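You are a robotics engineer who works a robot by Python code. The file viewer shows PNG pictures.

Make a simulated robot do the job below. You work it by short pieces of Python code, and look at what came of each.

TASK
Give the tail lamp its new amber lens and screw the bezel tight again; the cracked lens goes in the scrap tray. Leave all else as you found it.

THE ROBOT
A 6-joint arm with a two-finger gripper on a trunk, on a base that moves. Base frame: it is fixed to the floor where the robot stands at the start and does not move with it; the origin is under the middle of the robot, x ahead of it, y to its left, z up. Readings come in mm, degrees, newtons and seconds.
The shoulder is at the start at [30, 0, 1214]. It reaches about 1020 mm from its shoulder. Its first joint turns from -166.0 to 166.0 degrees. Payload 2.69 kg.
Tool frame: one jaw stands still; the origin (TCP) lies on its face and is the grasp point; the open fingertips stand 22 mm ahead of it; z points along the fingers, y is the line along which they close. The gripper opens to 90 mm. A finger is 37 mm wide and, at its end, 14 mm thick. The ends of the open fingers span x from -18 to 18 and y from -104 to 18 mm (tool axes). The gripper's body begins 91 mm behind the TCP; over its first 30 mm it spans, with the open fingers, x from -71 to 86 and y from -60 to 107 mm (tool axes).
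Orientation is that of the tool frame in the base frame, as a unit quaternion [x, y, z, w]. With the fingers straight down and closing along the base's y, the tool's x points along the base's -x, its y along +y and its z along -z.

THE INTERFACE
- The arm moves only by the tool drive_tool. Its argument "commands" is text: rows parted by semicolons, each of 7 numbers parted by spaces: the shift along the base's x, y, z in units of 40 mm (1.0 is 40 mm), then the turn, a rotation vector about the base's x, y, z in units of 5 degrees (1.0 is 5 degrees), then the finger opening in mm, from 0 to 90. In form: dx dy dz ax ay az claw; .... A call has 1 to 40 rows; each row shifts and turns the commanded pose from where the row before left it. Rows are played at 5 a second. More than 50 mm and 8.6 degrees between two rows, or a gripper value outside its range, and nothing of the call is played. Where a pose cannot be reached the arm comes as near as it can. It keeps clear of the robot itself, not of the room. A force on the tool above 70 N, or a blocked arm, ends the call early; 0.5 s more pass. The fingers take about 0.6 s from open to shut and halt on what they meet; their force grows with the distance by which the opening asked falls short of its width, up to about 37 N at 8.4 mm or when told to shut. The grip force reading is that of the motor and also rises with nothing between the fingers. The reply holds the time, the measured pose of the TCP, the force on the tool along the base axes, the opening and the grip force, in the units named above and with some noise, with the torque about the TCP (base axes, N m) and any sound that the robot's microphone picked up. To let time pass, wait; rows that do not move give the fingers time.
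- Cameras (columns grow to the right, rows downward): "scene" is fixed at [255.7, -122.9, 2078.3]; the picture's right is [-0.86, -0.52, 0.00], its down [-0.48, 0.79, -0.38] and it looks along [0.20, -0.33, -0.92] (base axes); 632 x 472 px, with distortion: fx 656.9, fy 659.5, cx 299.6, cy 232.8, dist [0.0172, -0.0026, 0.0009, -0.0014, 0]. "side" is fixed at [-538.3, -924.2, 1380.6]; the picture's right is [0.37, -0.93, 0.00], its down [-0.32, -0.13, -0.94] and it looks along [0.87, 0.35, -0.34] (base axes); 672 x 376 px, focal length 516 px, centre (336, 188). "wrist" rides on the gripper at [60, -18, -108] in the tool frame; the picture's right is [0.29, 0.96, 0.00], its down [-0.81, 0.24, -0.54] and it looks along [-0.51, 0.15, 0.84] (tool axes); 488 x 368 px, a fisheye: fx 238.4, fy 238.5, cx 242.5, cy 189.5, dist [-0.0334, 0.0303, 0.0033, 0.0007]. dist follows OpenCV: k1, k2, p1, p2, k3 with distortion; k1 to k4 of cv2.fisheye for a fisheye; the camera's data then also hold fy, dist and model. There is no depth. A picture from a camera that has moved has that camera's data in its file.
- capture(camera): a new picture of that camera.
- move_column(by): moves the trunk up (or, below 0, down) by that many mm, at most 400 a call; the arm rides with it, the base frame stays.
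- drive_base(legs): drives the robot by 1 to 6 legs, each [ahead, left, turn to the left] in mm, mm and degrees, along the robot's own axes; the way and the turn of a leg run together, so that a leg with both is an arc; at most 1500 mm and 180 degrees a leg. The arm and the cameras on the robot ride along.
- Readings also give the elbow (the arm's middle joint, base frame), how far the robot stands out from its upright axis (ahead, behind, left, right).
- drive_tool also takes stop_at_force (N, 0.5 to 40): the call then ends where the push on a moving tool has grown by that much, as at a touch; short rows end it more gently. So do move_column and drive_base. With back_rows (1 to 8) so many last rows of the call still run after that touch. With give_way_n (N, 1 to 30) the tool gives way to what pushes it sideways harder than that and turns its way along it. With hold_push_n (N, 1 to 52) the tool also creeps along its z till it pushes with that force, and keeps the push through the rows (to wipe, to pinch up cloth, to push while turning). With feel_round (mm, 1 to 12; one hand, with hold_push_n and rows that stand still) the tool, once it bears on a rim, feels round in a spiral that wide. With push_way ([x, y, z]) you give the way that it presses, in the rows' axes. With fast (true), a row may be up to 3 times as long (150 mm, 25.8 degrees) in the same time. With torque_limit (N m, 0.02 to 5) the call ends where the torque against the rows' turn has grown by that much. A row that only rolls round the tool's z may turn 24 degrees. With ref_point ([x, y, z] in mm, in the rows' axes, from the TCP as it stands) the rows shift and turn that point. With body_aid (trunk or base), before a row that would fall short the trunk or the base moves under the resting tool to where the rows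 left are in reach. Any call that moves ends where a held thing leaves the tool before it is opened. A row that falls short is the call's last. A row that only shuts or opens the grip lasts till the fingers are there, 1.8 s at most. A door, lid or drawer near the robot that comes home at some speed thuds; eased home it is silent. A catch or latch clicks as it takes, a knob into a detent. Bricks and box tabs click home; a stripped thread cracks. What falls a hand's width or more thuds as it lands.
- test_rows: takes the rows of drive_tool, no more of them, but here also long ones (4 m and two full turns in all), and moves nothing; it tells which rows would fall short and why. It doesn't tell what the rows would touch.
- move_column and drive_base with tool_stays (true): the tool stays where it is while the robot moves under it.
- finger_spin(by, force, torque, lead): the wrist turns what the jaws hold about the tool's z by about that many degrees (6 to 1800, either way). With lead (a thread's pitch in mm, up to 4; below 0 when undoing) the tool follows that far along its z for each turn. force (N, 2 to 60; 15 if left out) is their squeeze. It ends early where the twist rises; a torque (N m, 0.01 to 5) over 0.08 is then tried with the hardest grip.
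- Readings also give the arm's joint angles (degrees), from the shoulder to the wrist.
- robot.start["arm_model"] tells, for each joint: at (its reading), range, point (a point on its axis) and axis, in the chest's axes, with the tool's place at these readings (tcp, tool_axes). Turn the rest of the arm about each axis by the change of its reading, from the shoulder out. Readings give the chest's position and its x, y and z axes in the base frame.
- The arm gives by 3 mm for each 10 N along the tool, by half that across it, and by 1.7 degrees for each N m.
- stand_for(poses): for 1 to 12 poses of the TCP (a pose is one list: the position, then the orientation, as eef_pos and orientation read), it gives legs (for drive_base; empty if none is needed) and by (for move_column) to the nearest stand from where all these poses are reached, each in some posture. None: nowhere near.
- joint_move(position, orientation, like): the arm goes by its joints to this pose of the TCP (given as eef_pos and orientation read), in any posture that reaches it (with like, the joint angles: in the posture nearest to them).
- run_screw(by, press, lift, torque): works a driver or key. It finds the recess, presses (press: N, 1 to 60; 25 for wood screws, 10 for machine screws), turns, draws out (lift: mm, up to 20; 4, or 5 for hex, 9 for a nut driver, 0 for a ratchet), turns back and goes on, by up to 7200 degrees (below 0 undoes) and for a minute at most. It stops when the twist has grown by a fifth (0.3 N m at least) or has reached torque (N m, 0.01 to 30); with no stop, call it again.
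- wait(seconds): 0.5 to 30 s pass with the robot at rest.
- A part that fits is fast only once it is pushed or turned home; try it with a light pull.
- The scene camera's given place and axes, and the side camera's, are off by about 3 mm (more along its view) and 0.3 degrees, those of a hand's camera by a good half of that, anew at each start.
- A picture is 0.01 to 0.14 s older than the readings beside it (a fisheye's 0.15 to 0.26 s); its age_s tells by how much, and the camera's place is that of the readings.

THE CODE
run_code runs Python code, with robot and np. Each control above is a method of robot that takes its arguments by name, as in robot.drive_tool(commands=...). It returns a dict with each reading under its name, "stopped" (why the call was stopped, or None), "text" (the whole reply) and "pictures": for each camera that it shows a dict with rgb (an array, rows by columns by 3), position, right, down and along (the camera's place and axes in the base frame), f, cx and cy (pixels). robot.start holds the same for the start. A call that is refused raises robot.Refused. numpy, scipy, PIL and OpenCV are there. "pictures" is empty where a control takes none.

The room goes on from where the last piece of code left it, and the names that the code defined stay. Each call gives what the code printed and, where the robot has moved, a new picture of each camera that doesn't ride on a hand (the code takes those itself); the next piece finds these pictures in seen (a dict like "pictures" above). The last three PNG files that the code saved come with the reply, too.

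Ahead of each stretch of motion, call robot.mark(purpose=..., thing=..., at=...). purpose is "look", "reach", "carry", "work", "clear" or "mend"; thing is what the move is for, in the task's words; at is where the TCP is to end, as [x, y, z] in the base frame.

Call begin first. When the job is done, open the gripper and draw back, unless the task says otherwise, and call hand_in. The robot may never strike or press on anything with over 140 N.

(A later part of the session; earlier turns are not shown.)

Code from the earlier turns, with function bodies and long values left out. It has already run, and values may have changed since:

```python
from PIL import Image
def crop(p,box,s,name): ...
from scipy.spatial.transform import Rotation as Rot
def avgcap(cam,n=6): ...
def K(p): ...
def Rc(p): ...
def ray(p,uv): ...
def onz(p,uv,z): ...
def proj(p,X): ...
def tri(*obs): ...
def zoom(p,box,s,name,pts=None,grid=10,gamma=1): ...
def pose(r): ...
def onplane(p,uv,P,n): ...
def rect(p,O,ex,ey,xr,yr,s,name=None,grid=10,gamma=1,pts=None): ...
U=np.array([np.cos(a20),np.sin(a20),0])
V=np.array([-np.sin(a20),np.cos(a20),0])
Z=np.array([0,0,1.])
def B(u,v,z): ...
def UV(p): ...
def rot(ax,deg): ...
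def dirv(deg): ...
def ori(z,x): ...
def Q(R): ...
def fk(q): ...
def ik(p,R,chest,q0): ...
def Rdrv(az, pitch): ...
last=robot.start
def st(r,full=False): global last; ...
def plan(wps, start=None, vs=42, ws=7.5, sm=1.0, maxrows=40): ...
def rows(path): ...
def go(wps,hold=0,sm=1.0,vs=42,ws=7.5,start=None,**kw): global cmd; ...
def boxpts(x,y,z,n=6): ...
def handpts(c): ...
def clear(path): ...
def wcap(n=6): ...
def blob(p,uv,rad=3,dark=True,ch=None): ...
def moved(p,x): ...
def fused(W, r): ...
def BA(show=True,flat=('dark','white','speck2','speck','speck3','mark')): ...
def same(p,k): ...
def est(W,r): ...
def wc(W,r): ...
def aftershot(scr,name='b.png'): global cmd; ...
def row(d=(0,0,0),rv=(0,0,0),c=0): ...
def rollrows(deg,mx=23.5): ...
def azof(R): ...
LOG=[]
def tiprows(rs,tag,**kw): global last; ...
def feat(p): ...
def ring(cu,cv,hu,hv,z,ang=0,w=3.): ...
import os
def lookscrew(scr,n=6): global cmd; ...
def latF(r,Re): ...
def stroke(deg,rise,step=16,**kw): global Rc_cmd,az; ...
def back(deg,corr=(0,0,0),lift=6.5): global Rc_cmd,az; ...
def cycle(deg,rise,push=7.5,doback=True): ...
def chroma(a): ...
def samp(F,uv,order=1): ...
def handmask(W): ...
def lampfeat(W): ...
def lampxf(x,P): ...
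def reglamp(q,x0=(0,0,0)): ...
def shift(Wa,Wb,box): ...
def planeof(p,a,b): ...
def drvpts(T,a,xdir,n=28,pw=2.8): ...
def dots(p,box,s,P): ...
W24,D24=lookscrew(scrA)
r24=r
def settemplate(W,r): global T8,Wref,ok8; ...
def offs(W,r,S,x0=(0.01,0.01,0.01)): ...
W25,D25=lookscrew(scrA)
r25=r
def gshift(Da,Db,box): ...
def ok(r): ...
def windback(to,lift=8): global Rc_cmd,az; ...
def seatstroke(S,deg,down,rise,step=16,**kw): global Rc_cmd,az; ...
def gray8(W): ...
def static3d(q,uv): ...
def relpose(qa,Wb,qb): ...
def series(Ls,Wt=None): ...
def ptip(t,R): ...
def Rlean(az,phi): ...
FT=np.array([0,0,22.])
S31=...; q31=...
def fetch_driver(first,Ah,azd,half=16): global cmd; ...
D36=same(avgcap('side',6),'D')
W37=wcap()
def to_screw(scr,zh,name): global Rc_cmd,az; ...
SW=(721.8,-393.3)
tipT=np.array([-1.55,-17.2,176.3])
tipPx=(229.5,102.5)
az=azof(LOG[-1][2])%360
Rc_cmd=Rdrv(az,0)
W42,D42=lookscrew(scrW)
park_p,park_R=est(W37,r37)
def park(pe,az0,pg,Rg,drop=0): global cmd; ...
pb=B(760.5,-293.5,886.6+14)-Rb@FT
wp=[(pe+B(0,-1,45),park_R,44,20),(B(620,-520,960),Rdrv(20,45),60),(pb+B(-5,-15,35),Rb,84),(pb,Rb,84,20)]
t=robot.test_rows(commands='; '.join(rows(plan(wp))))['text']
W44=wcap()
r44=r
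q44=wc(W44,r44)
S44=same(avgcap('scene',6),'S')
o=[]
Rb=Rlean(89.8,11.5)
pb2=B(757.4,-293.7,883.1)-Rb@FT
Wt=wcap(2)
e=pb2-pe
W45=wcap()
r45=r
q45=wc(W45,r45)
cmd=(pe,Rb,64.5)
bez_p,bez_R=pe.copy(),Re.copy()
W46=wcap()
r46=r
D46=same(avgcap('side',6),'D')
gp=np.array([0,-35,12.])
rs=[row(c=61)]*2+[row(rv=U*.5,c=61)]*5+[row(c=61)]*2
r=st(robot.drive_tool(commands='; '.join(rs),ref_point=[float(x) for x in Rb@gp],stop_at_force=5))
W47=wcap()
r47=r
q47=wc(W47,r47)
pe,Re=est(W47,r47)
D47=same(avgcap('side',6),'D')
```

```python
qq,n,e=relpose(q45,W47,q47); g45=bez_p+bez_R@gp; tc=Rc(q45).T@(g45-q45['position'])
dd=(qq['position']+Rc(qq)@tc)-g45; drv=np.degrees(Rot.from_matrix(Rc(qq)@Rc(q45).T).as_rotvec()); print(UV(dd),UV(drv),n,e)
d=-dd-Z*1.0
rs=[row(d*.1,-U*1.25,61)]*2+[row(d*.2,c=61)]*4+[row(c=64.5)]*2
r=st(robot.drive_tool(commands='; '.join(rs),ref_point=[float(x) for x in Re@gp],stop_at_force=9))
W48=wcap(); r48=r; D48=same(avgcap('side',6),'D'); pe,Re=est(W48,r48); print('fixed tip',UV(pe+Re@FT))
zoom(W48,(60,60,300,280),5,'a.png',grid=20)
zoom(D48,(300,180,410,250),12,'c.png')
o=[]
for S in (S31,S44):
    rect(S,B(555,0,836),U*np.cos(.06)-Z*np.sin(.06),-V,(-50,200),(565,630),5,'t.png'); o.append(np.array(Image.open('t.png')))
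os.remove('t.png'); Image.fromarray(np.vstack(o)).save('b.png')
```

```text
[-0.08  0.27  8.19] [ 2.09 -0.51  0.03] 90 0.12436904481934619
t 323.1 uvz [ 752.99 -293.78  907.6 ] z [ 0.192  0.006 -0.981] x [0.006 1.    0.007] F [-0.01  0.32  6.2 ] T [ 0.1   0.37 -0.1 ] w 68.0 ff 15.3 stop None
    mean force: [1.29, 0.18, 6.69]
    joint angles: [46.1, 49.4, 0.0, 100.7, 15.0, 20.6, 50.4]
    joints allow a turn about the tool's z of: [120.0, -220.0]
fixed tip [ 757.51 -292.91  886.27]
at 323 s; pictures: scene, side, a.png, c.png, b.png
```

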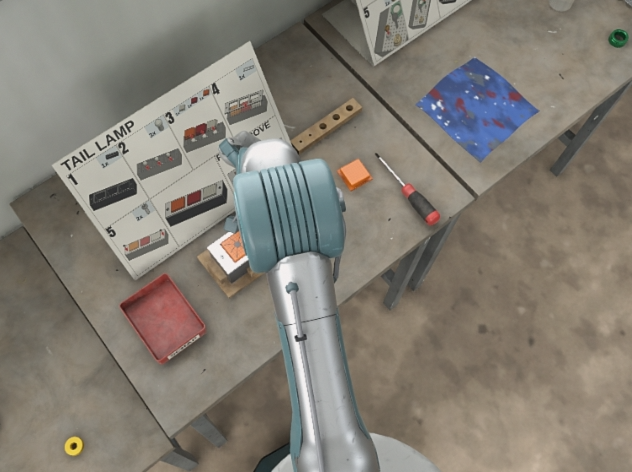

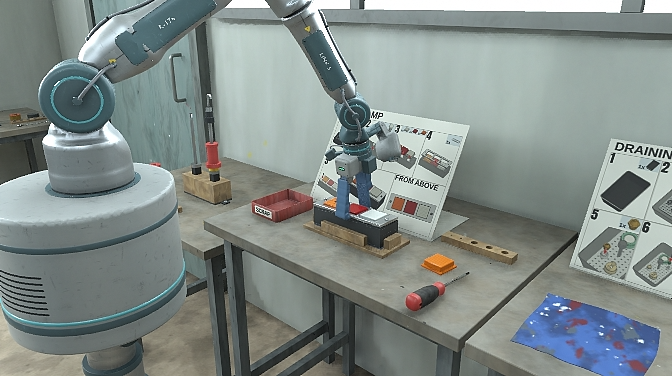

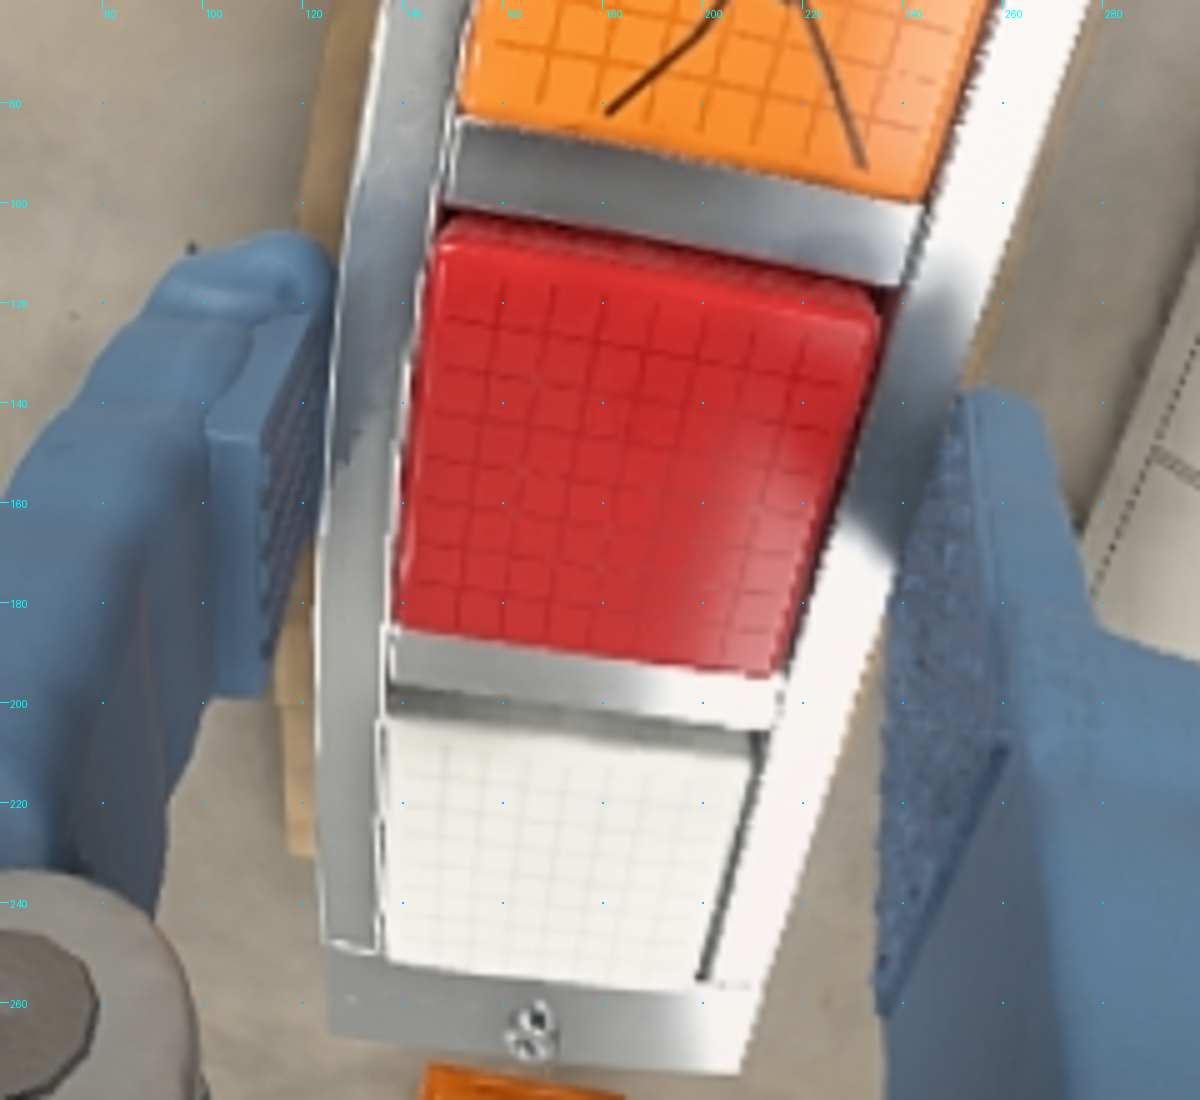

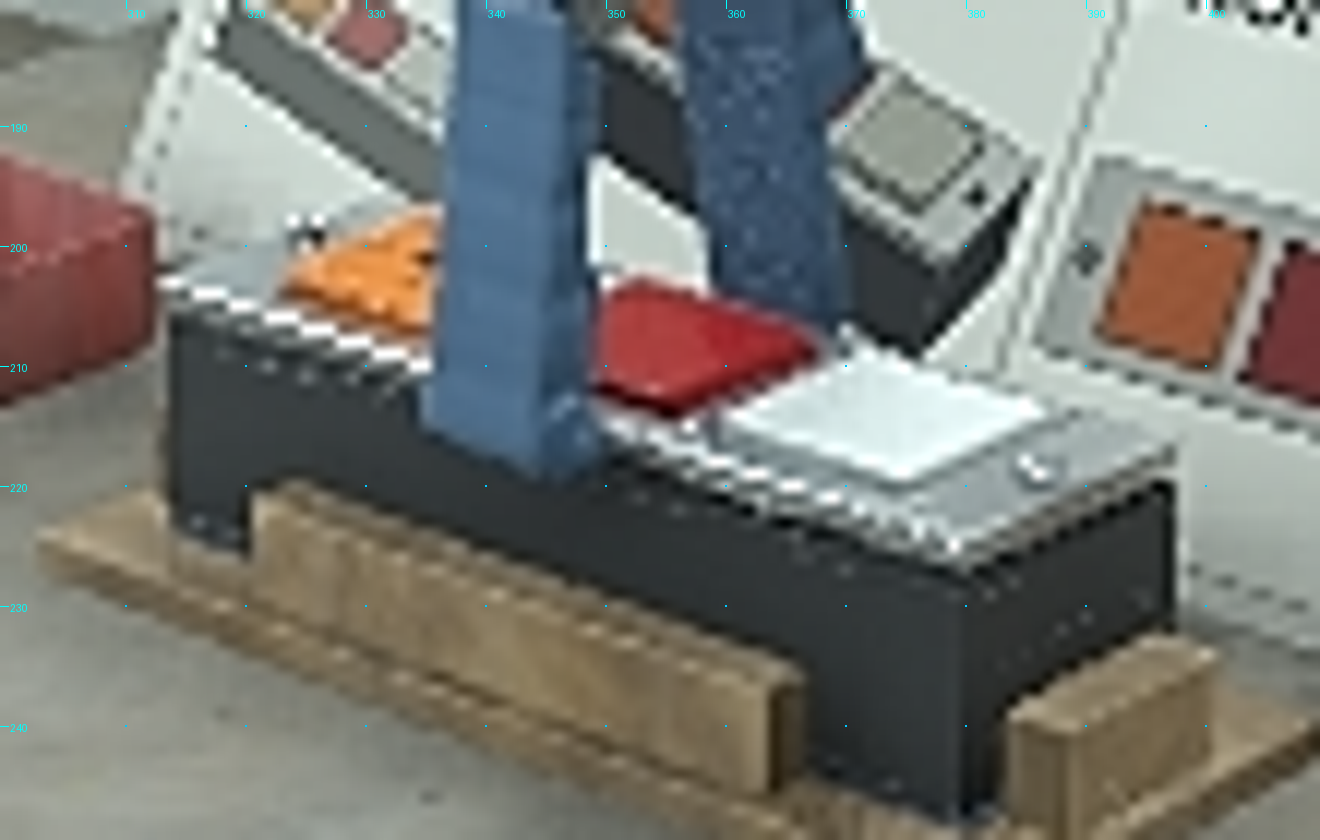

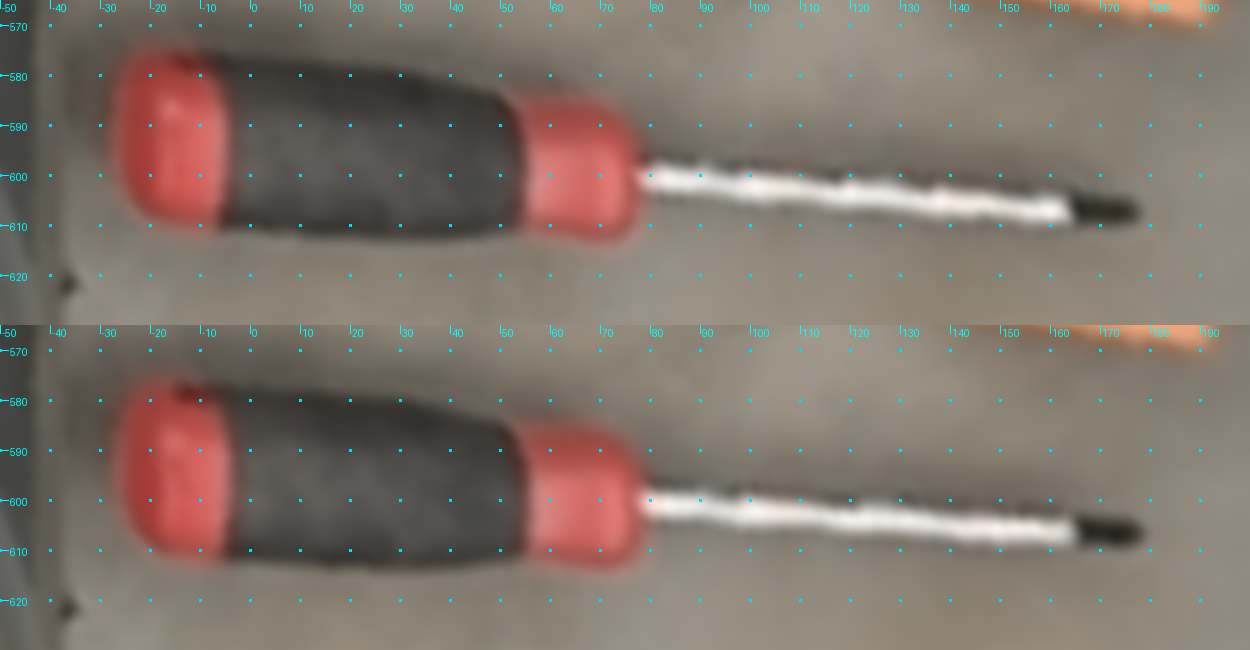

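```python
def fetch_driver(first,pg,Rg):
    global cmd
    y=Rg[:,1]*np.array([1,1,0])
    wp=first+[(B(620,-520,965),Rdrv(20,45),60),(pg+Z*50+y*4,Rg,48),(pg+Z*9+y*4,Rg,48,20)]
    t=robot.test_rows(commands='; '.join(rows(plan(wp))))['text']; assert 'every row' in t,t
    robot.mark(purpose='reach',thing='screwdriver',at=list(pg))
    r=go(wp); assert not r['stopped']
    W=wcap(2); pe,Re=est(W,r); cmd=(pe,Re,cmd[2]); assert np.linalg.norm(r['contact_force'])<4
    r=go([(pg,Rg,38,4)],sm=.5); assert r['contact_force'][2]<7
    r=go([(pg,Rg,0)],sm=0,hold=2); return r
robot.mark(purpose='clear',thing='bezel',at=list(pe+Z*45))
r=st(robot.drive_tool(commands='; '.join([row(Z*1.5,c=69),row(c=72),row(U*1.2,c=76)]))); pe,Re=est(wcap(1),r); cmd=(pe,Rb,76)
Rpk=rot(Z,.6)@park_R; ppk=park_p+B(.3,-1.0,.3)
r=fetch_driver([(cmd[0]+B(2,0,8),Rb,80,8),(cmd[0]+B(0,-10,50),Rb,80)],ppk,Rpk)
def gripcheck(Wa):
    global cmd
    W=wcap(); pe,Re=est(W,last); cmd=(pe,Re,0); o=[]
    for W_ in (Wa,W):
        zoom(W_,(216,92,246,122),14,'t.png',grid=5); o.append(np.array(Image.open('t.png')))
    zoom(W,(150,95,270,235),3,'t.png'); o.append(np.array(Image.open('t.png')))
    os.remove('t.png'); Image.fromarray(np.hstack(o)).save('b.png')
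    print(shift(Wa,W,(200,108,244,136)),shift(Wa,W,(175,150,250,228))); return W
W49=gripcheck(W37); r49=r; D49=same(avgcap('side',6),'D'); S49=same(avgcap('scene',6),'S')
zoom(D49,(300,180,410,250),12,'c.png')
rect(S49,B(0,0,887.7),-V,-U,(170,420),(-775,-670),4.9,'a.png',gamma=3)
```

```text
t 324.3 uvz [ 752.56 -294.36  905.1 ] z [ 0.204 -0.005 -0.979] x [ 0.004  1.    -0.004] F [-0.35  0.09 -0.3 ] T [ 0.02  0.01 -0.01] w 76.5 ff 0.1 stop None
    joint angles: [46.0, 49.4, 0.0, 101.2, 15.1, 19.2, 50.3]
    joints allow a turn about the tool's z of: [120.0, -220.0]
t 330.0 uvz [ 556.86 -613.65  847.4 ] z [ 0.994 -0.073 -0.078] x [ 0.069 -0.117  0.991] F [-0.72 -0.37 -0.2 ] T [0.03 0.02 0.  ] w 48.9 ff 0.1 stop None
    joint angles: [98.2, 84.3, 0.0, 78.7, 104.2, 81.2, 22.8]
    joints allow a turn about the tool's z of: [150.0, -190.0]
   rows 24 err [1.68 0.16 0.44] [ 0.06  0.17 -0.13]
t 331.1 uvz [ 555.24 -609.77  837.2 ] z [ 0.995 -0.071 -0.071] x [ 0.063 -0.115  0.991] F [ 0.67 -0.08  1.8 ] T [-0.06  0.06 -0.03] w 38.4 ff 0.1 stop None
    joint angles: [98.3, 85.6, 0.0, 77.7, 103.9, 81.6, 22.4]
    joints allow a turn about the tool's z of: [150.0, -190.0]
   rows 4 err [-0.26  0.07 -0.76] [-0.05 -0.18  0.01]
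t 332.0 uvz [ 555.24 -609.77  837.2 ] z [ 0.995 -0.068 -0.075] x [ 0.067 -0.115  0.991] F [1.58 1.21 5.2 ] T [-0.02  0.1   0.01] w 28.4 ff 36.4 stop None
    mean force: [0.76, 0.9, 4.13]
    joint angles: [98.3, 85.6, 0.0, 77.6, 103.8, 81.5, 22.5]
    joints allow a turn about the tool's z of: [150.0, -190.0]
   rows 3 err [-0.26  0.07 -0.76] [-0.08  0.05  0.2 ]
[-0.82 -0.38] [ 0.54 -0.59]
at 332 s; pictures: scene, side, b.png, c.png, a.png
```

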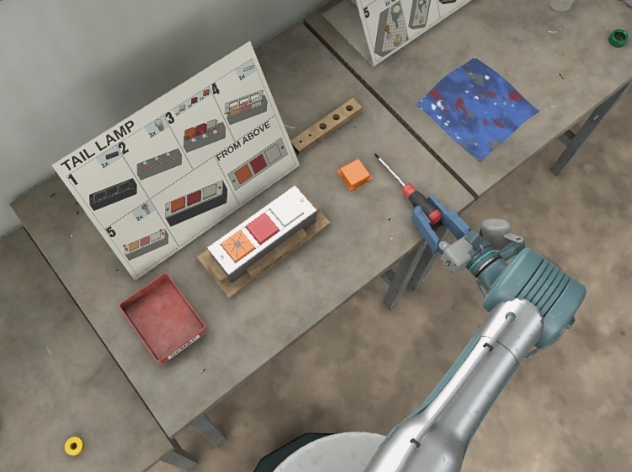

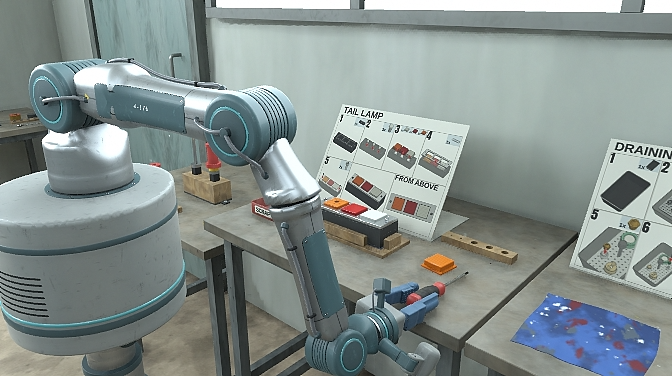

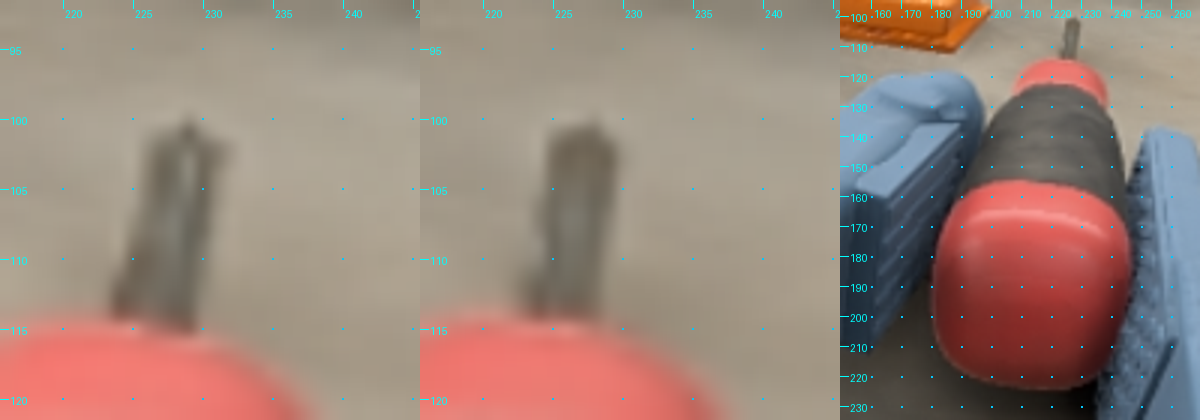

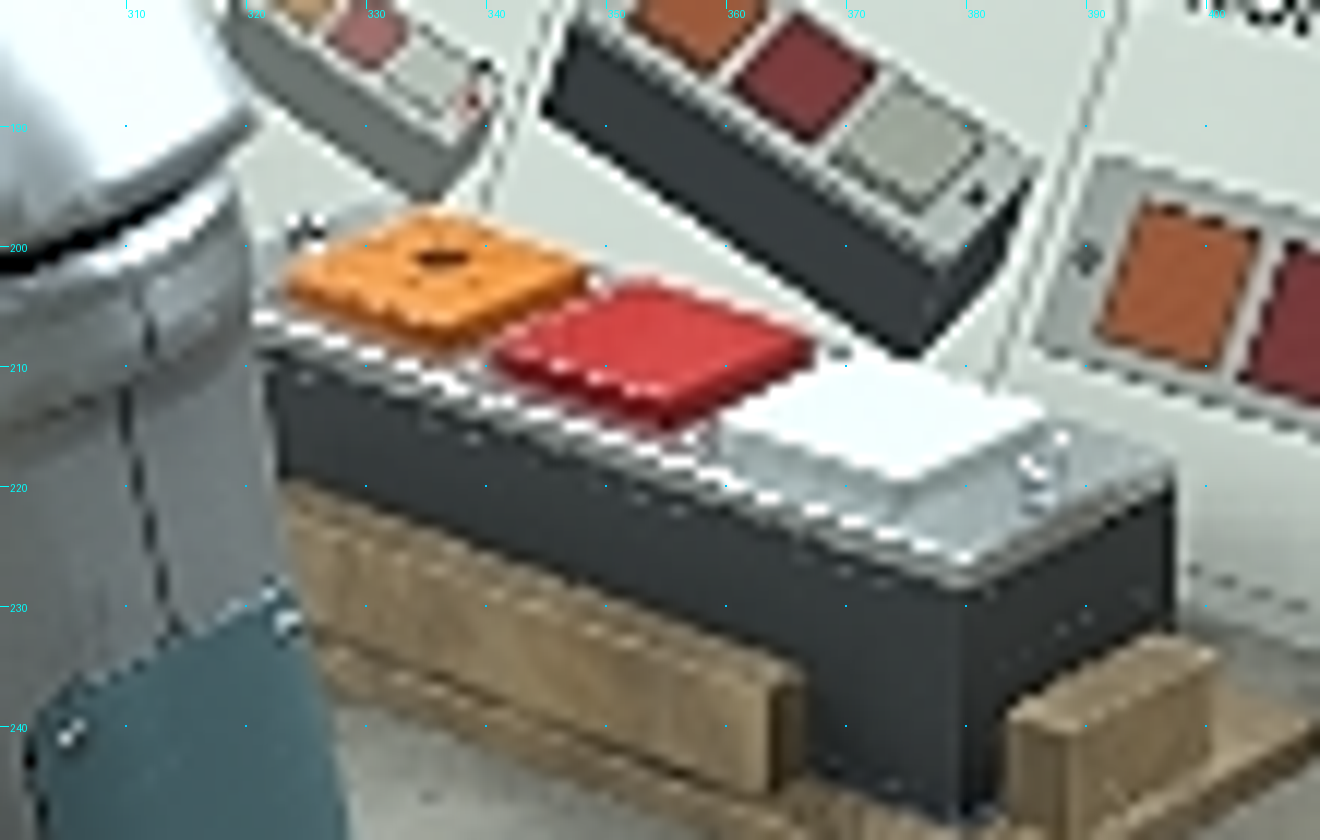

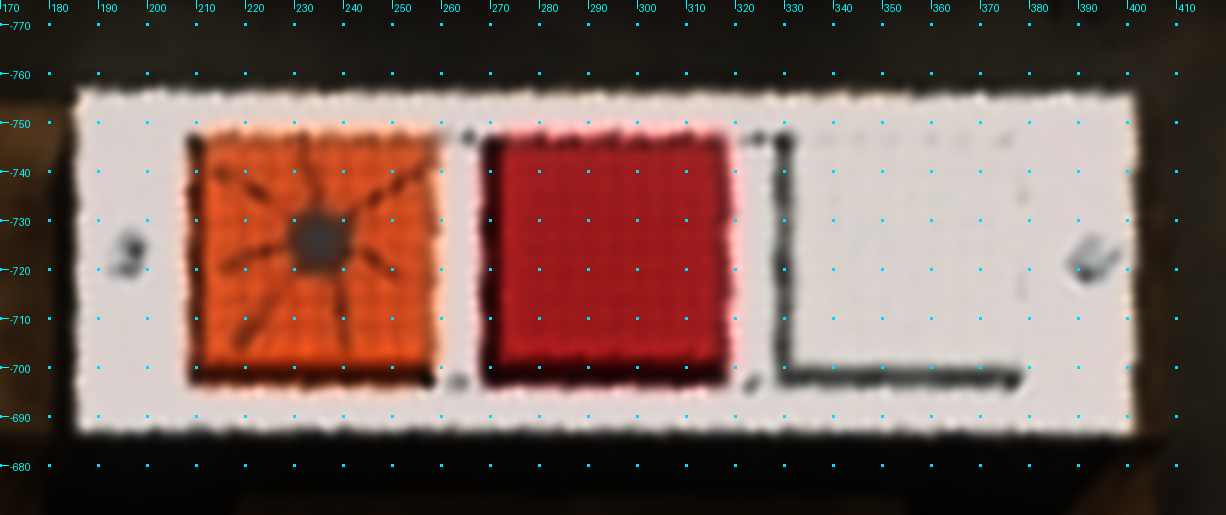

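```python
park_p,park_R=est(W49,r49)
def settip(px,z=176.4):
    global tipT,tipPx
    d=np.array(px)-np.array([230.8,101.7]); tipT=np.array([-.21+(.29*d[0]-.96*d[1])*1.22,-15.95+(.96*d[0]+.29*d[1])*1.2,z]); tipPx=tuple(px); print(tipT)
settip((227.9,102.1))
scrW=B(721,-391.8,890)
r=to_screw(scrW,900.5,'')
W50=wcap(); sc=shift(W49,W50,(200,108,244,136)); print(sc,shift(W49,W50,(175,150,250,228)))
settip(np.array([227.2,102])+1.3*sc); Wref=W50
W50,D50=lookscrew(scrW); r50=r
print(offs(W50,r50,SW))
zoom(W50,(205,75,260,125),16,'b.png',grid=5,pts=[tipPx])
```

```text
[ -1.704 -19.152 176.4  ]
t 336.5 uvz [ 723.19 -411.89 1075.3 ] z [ 0.007 -0.003 -1.   ] x [0.991 0.132 0.006] F [ 0.68 -0.39 -1.  ] T [-0.04 -0.   -0.01] w 28.4 ff 37.3 stop None
    joint angles: [55.1, 40.7, 0.0, 83.9, 0.3, 54.9, 137.0]
    joints allow a turn about the tool's z of: [30.0, -310.0]
   rows 19 err [-2.   -1.33 -1.6 ] [-0.14 -0.39  0.1 ]
[1.09 0.23] [-0.06 -0.45]
[ -1.684 -18.256 176.4  ]
(array([ 0.598, -3.725]), array([-1.727,  0.285,  0.019, -0.694]), np.float64(898.5372377846998), array([-0.  ,  0.01]))
at 337 s; pictures: scene, side, a.png, b.png
```

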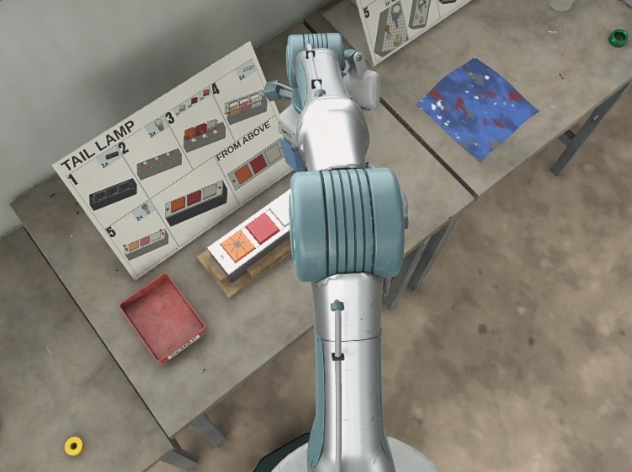

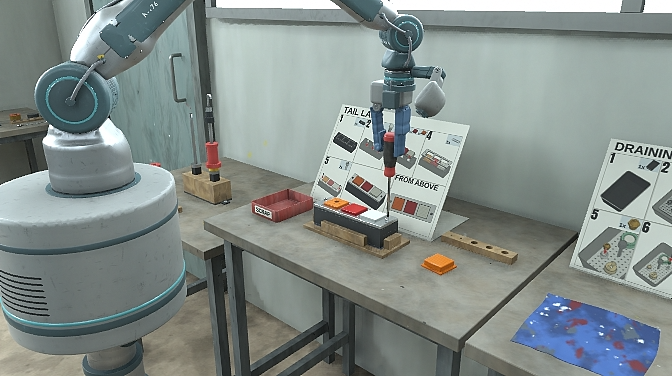

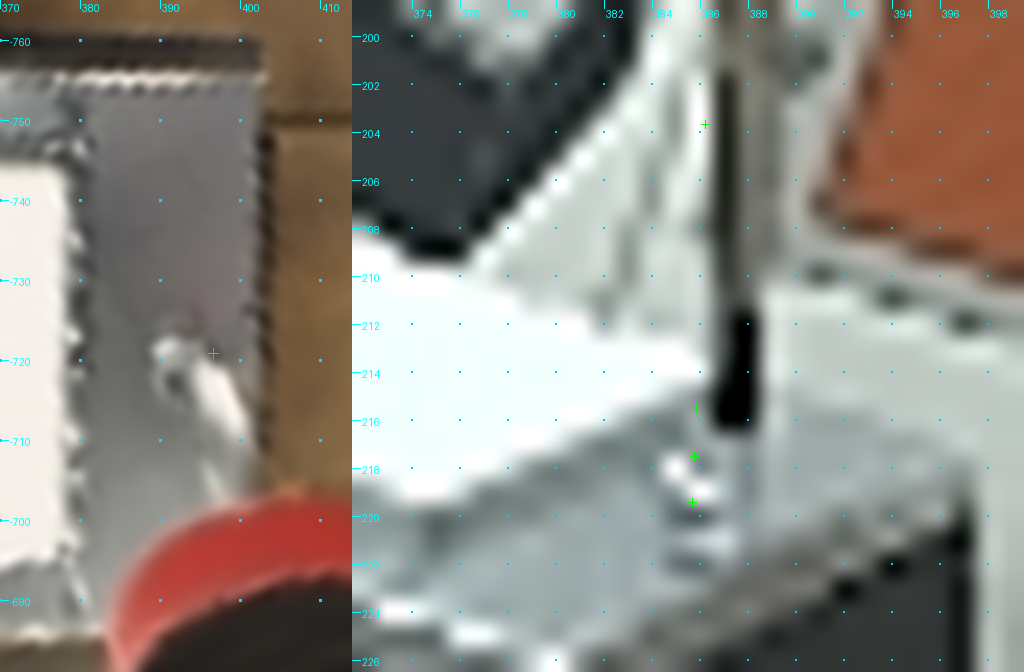

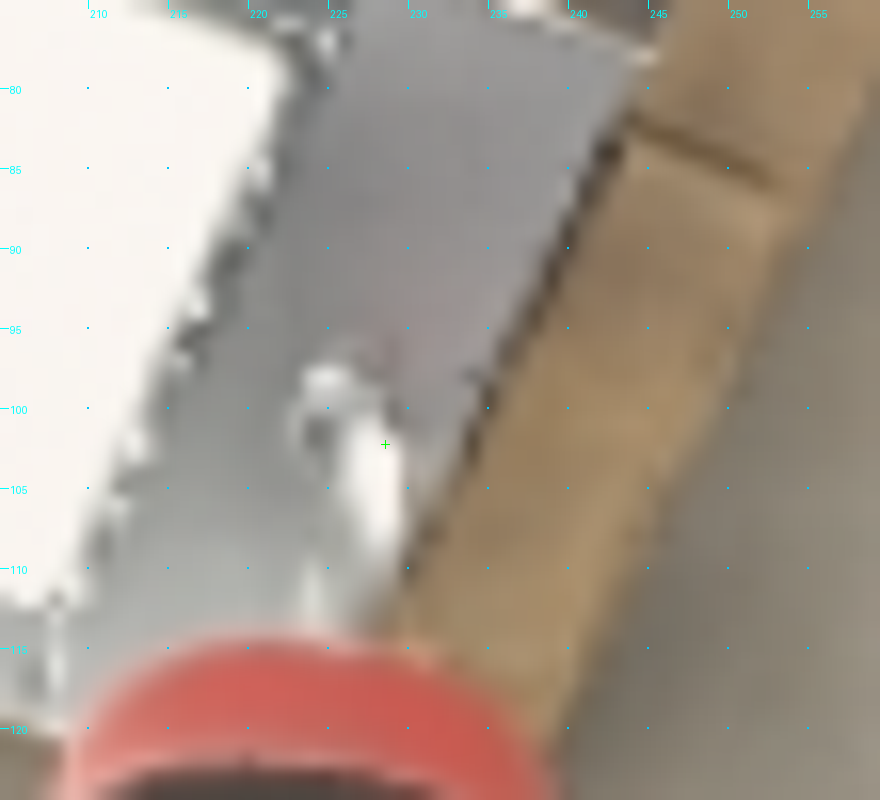

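```python
def setaz():
    global az,Rc_cmd
    az=(azof(LOG[-1][2])+40)%360-40; Rc_cmd=Rdrv(az,0); f=latF(last,Rc_cmd); print('   az',round(az,1),'tipF',UV(f)); return f
def free_screw(c,down,azend):
    r=tiprows([row(B(c[0],c[1],-.5))]+[row(-Z*(down-.5)/3)]*3+[row()]*2,'seat'); f=latF(r,Rc_cmd); print('   tipF',UV(f))
    if not(2<f[2]<16 and ok(r)): return r
    n=int((azend-az-96)/8)
    r=tiprows([row(rv=Z*6)]*16+[row(Z*.5,Z*8)]*2+[row(rv=Z*8)]*(n-2)+[row()],'ccw',torque_limit=.14); setaz(); return r
robot.mark(purpose='mend',thing='bezel screw at the white end',at=list(cmd[0]-Z*6))
r=free_screw((-.9,3.7),8.0,300)
W51,D51=lookscrew(scrW); r51=r
```

```text
seat t 338.0 tip [ 718.77 -391.77  894.01] lean [-0.07 -0.47] F [-0.01 -1.23  3.77] T [-0.18  0.05  0.  ] j7 137.9 w 28.4  []
   tipF [-0.22 -1.4   4.77]
Traceback (most recent call last):
  File "code77", line 11, in <module>
    r=free_screw((-.9,3.7),8.0,300)
  File "code77", line 9, in free_screw
    r=tiprows([row(rv=Z*6)]*16+[row(Z*.5,Z*8)]*2+[row(rv=Z*8)]*(n-2)+[row()],'ccw',torque_limit=.14); setaz(); return r
  File "code27", line 9, in tiprows
    r=robot.drive_tool(commands='; '.join(rs),ref_point=[float(x) for x in Rc_cmd@tipT],**kw)
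Refused: the rows must be a list of 1 to 40 entries
at 338 s; pictures: scene, side
```

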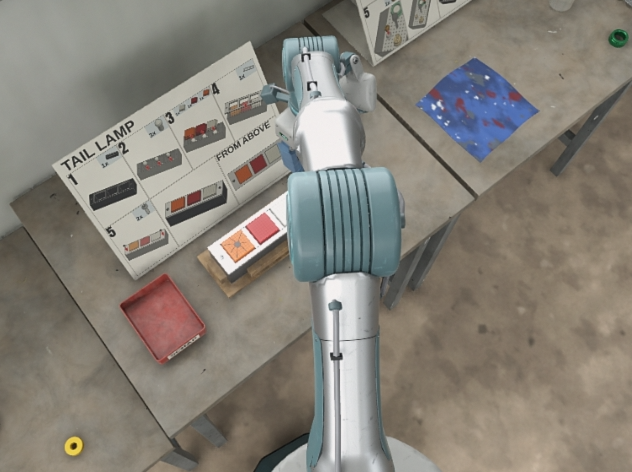

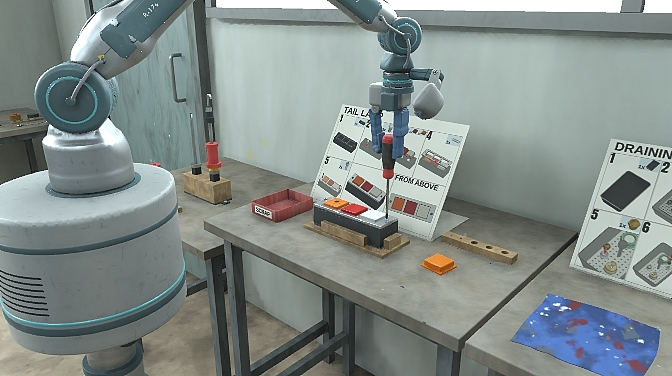

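```python
print(offs(wcap(),last,SW))
r=tiprows([row(B(-.1,-.5,-.5),Z*6)]*2+[row(rv=Z*6)]*14,'ccw',torque_limit=.14); f=setaz()
if ok(r) and (LOG[-1][1]+LOG[-1][2]@tipT)[2]<893.8:
    r=tiprows([row(np.r_[f[:2]*.2,(f[2]-3)*.15],Z*8)]*2+[row(rv=Z*8.2)]*22+[row()],'ccw',torque_limit=.14); f=setaz()
W51,D51=lookscrew(scrW); r51=r
```

```text
(array([-0.845, -1.176]), array([-1.029,  0.205, -0.087, -0.43 ]), np.float64(894.0158583081782), array([ 0.24, -0.02]))
ccw t 341.8 tip [ 720.84 -389.97  892.27] lean [ 0.12 -0.03] F [-0.36  1.57  0.6 ] T [ 0.29  0.1  -0.01] j7 50.0 w 28.4 stopped in row 16: the torque grew by the amount asked; the commanded pose is now the measured one []
   az 97.7 tipF [-0.48  1.68  1.6 ]
at 342 s; pictures: scene, side, a.png
```

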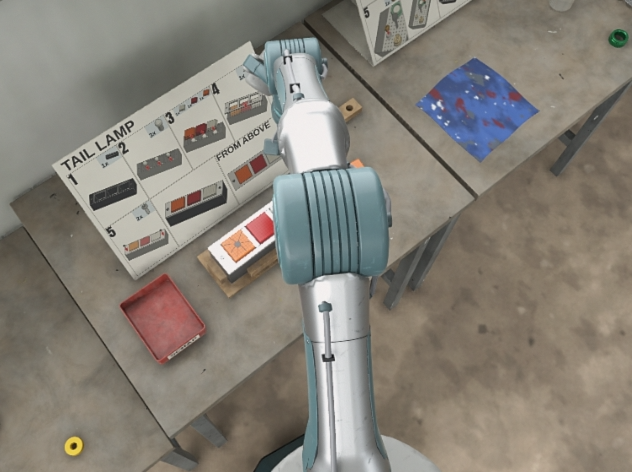

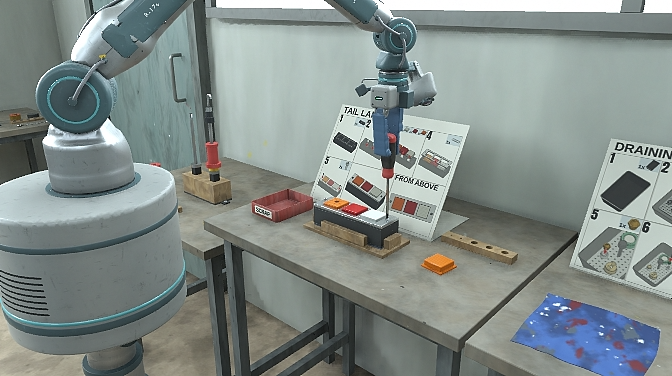

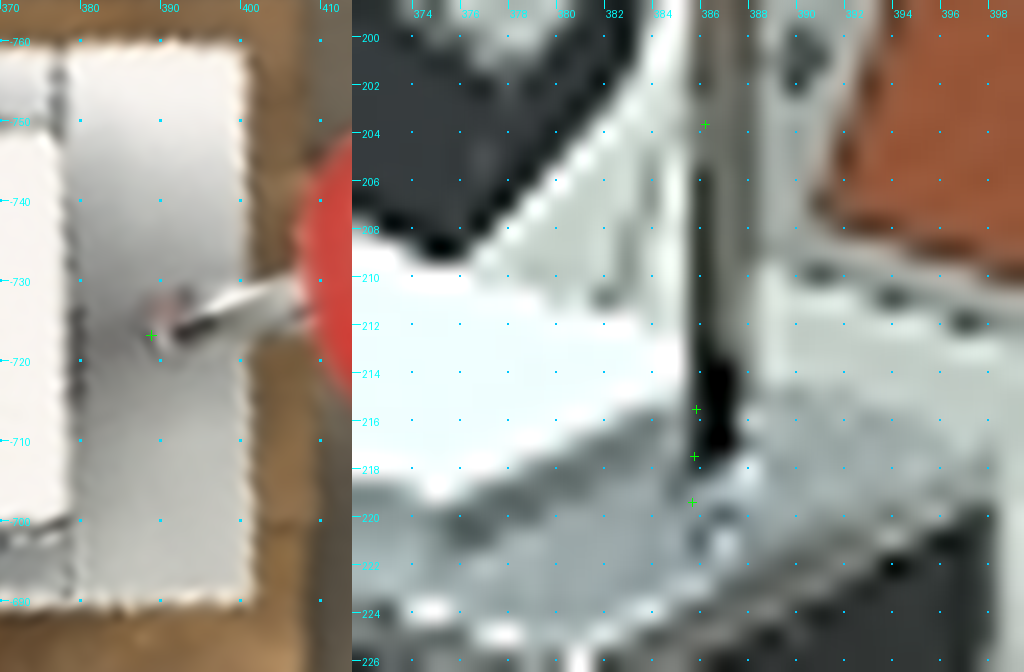

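```python
sc=shift(W50,W51,(204,118,228,134)); sb=shift(W50,W51,(175,150,250,228)); print(sc,shift(W50,W51,(200,108,244,136)),sb)
o=[]
for W in (W50,W51):
    zoom(W,(200,88,250,140),12,'t.png',grid=5,pts=[tipPx]); o.append(np.array(Image.open('t.png')))
os.remove('t.png'); Image.fromarray(np.hstack(o)).save('b.png')
```

```text
[-0.42  1.31] [-0.41  1.21] [ 0.24 -2.  ]
at 342 s; pictures: b.png
```

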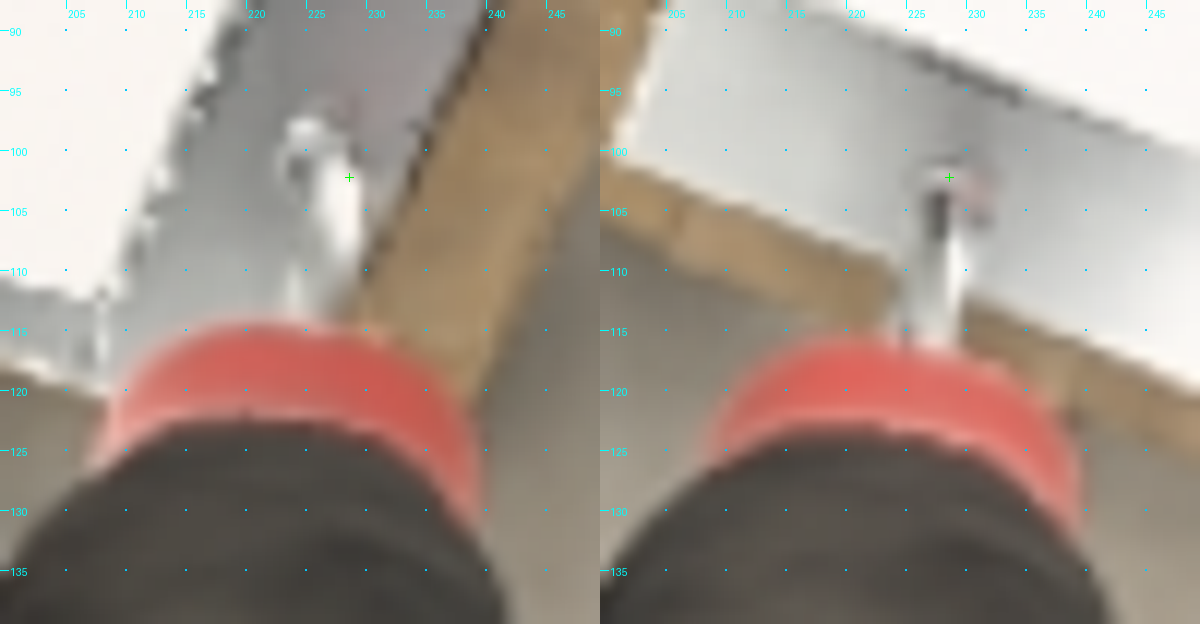

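```python
settip((228.3,104.6))
def unjam(f,cw=45,azend=300):
    n=int(cw/5)
    r=tiprows([row(np.r_[f[:2]*.4,-1.1])]*2+[row(rv=-Z*5)]*n,'cw',torque_limit=.14); f=setaz()
    if not ok(r): return r
    r=tiprows([row(np.r_[f[:2]*.2,max(f[2]-1,0)*.2])]*2+[row(rv=Z*5)]*(n-3)+[row(rv=Z*3)]*10,'ccw',torque_limit=.14); f=setaz()
    if not ok(r): return r
    n=int((azend-az)/8)
    r=tiprows([row(np.r_[f[:2]*.2,(f[2]-3)*.1],Z*8)]*2+[row(rv=Z*8)]*(n-2)+[row()],'ccw',torque_limit=.14); f=setaz(); return r
r=unjam(f)
W52,D52=lookscrew(scrW); r52=r
print(shift(W51,W52,(204,118,228,134)),shift(W51,W52,(175,150,250,228)))
```

```text
[ -4.491 -17.821 176.4  ]
cw t 344.4 tip [ 720.99 -391.46  891.92] lean [ 0.06 -0.46] F [2.02 2.33 3.3 ] T [ 0.15 -0.35  0.  ] j7 94.7 w 28.4  []
   az 52.4 tipF [2.31 0.71 4.3 ]
ccw t 348.6 tip [ 721.66 -393.43  892.7 ] lean [ 0.41 -0.7 ] F [ 1.1  -0.98  2.4 ] T [-0.1   0.11  0.03] j7 35.8 w 28.4  []
   az 112.5 tipF [-0.43 -0.43  3.4 ]
ccw t 353.6 tip [ 720.06 -388.68  893.14] lean [-1.07  0.55] F [ 0.6  -1.06  2.8 ] T [-0.14 -0.01  0.02] j7 -151.6 w 28.4  []
   az 296.5 tipF [-0.18 -0.97  3.8 ]
[ 0.73 -0.95] [-0.11  0.6 ]
at 354 s; pictures: scene, side, a.png
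```

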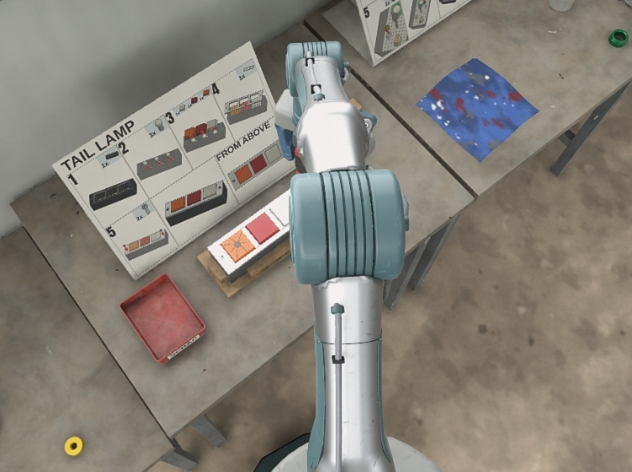

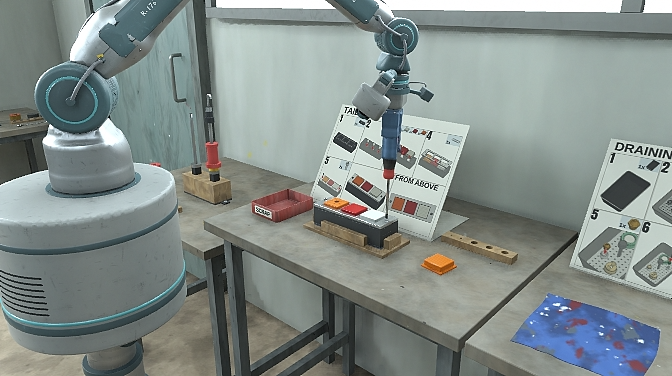

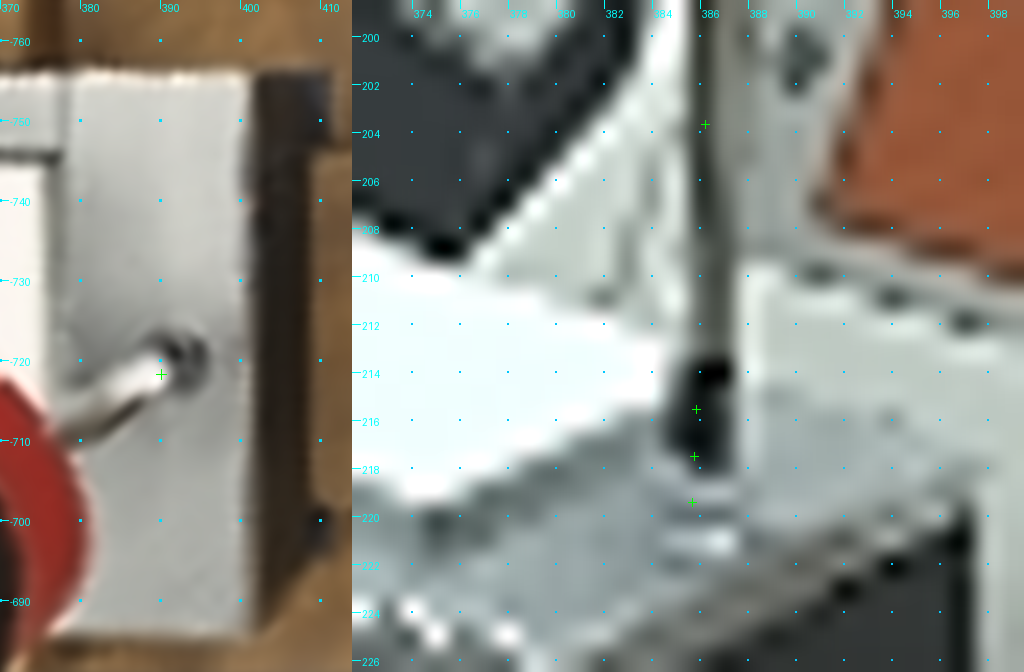

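```python
def tipfrom(Wa,pxa,W):
    c=shift(Wa,W,(204,114,232,134))*.8; b=shift(Wa,W,(175,150,250,228))*.46; t=c+(c-b)*1.1; print('collar',c,'butt',b); return np.array(pxa)+t/1.21
settip(tipfrom(W42,(229.5,102.3),W52))
pe,Re=est(W52,r52); cmd=(pe-Z*1.2,Re,0); scrA=B(721.5,-194.3,890)
Rn=Rdrv(110,0); pa=B(721.5,-194.3,900.5)-Rn@tipT
wp=[(pe+Z*20,Re,0,8),(ptip(B(720,-300,916),Rdrv(203,0)),Rdrv(203,0)),(pa+Z*12,Rn),(pa,Rn,0,8)]
robot.mark(purpose='mend',thing='bezel screw at the amber end',at=list(pa-Z*8))
r=go(wp,ws=14,hold=2,fast=True); az=110; Rc_cmd=Rn
W53=wcap(); settip(tipfrom(W25,(230.5,101.6),W53))
settemplate(W25,r25); Wref=W53; SA=UV(onz(wc(W25,r25),(230.5,101.6),890))[:2]; print(SA)
W53,D53=lookscrew(scrA); r53=r
print(offs(W53,r53,SA))
zoom(W53,(205,75,260,125),16,'b.png',grid=5,pts=[tipPx])
```

```text
collar [-0.264  0.136] butt [ 0.327 -0.276]
[ -2.21  -17.939 176.4  ]
t 358.1 uvz [ 736.21 -186.87 1075.4 ] z [-0.013 -0.    -1.   ] x [-0.345  0.939  0.004] F [ 0.   0.  -0.4] T [-0.04 -0.05 -0.06] w 28.4 ff 36.9 stop None
    mean force: [0.07, -0.17, -0.84]
    joint angles: [34.4, 31.1, 0.0, 101.4, -0.2, 48.0, 55.4]
    joints allow a turn about the tool's z of: [110.0, -220.0]
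   rows 22 err [-1.39 -0.78 -1.5 ] [-0.02  0.77  0.16]
collar [-0.52   0.736] butt [0.074 0.221]
[ -1.803 -17.072 176.4  ]
[ 722.61 -194.2 ]
(array([-2.964,  1.302]), array([-2.336,  0.02 , -3.126,  0.043]), np.float64(899.6617223817256), array([-0.01, -0.01]))
at 358 s; pictures: scene, side, a.png, b.png
```

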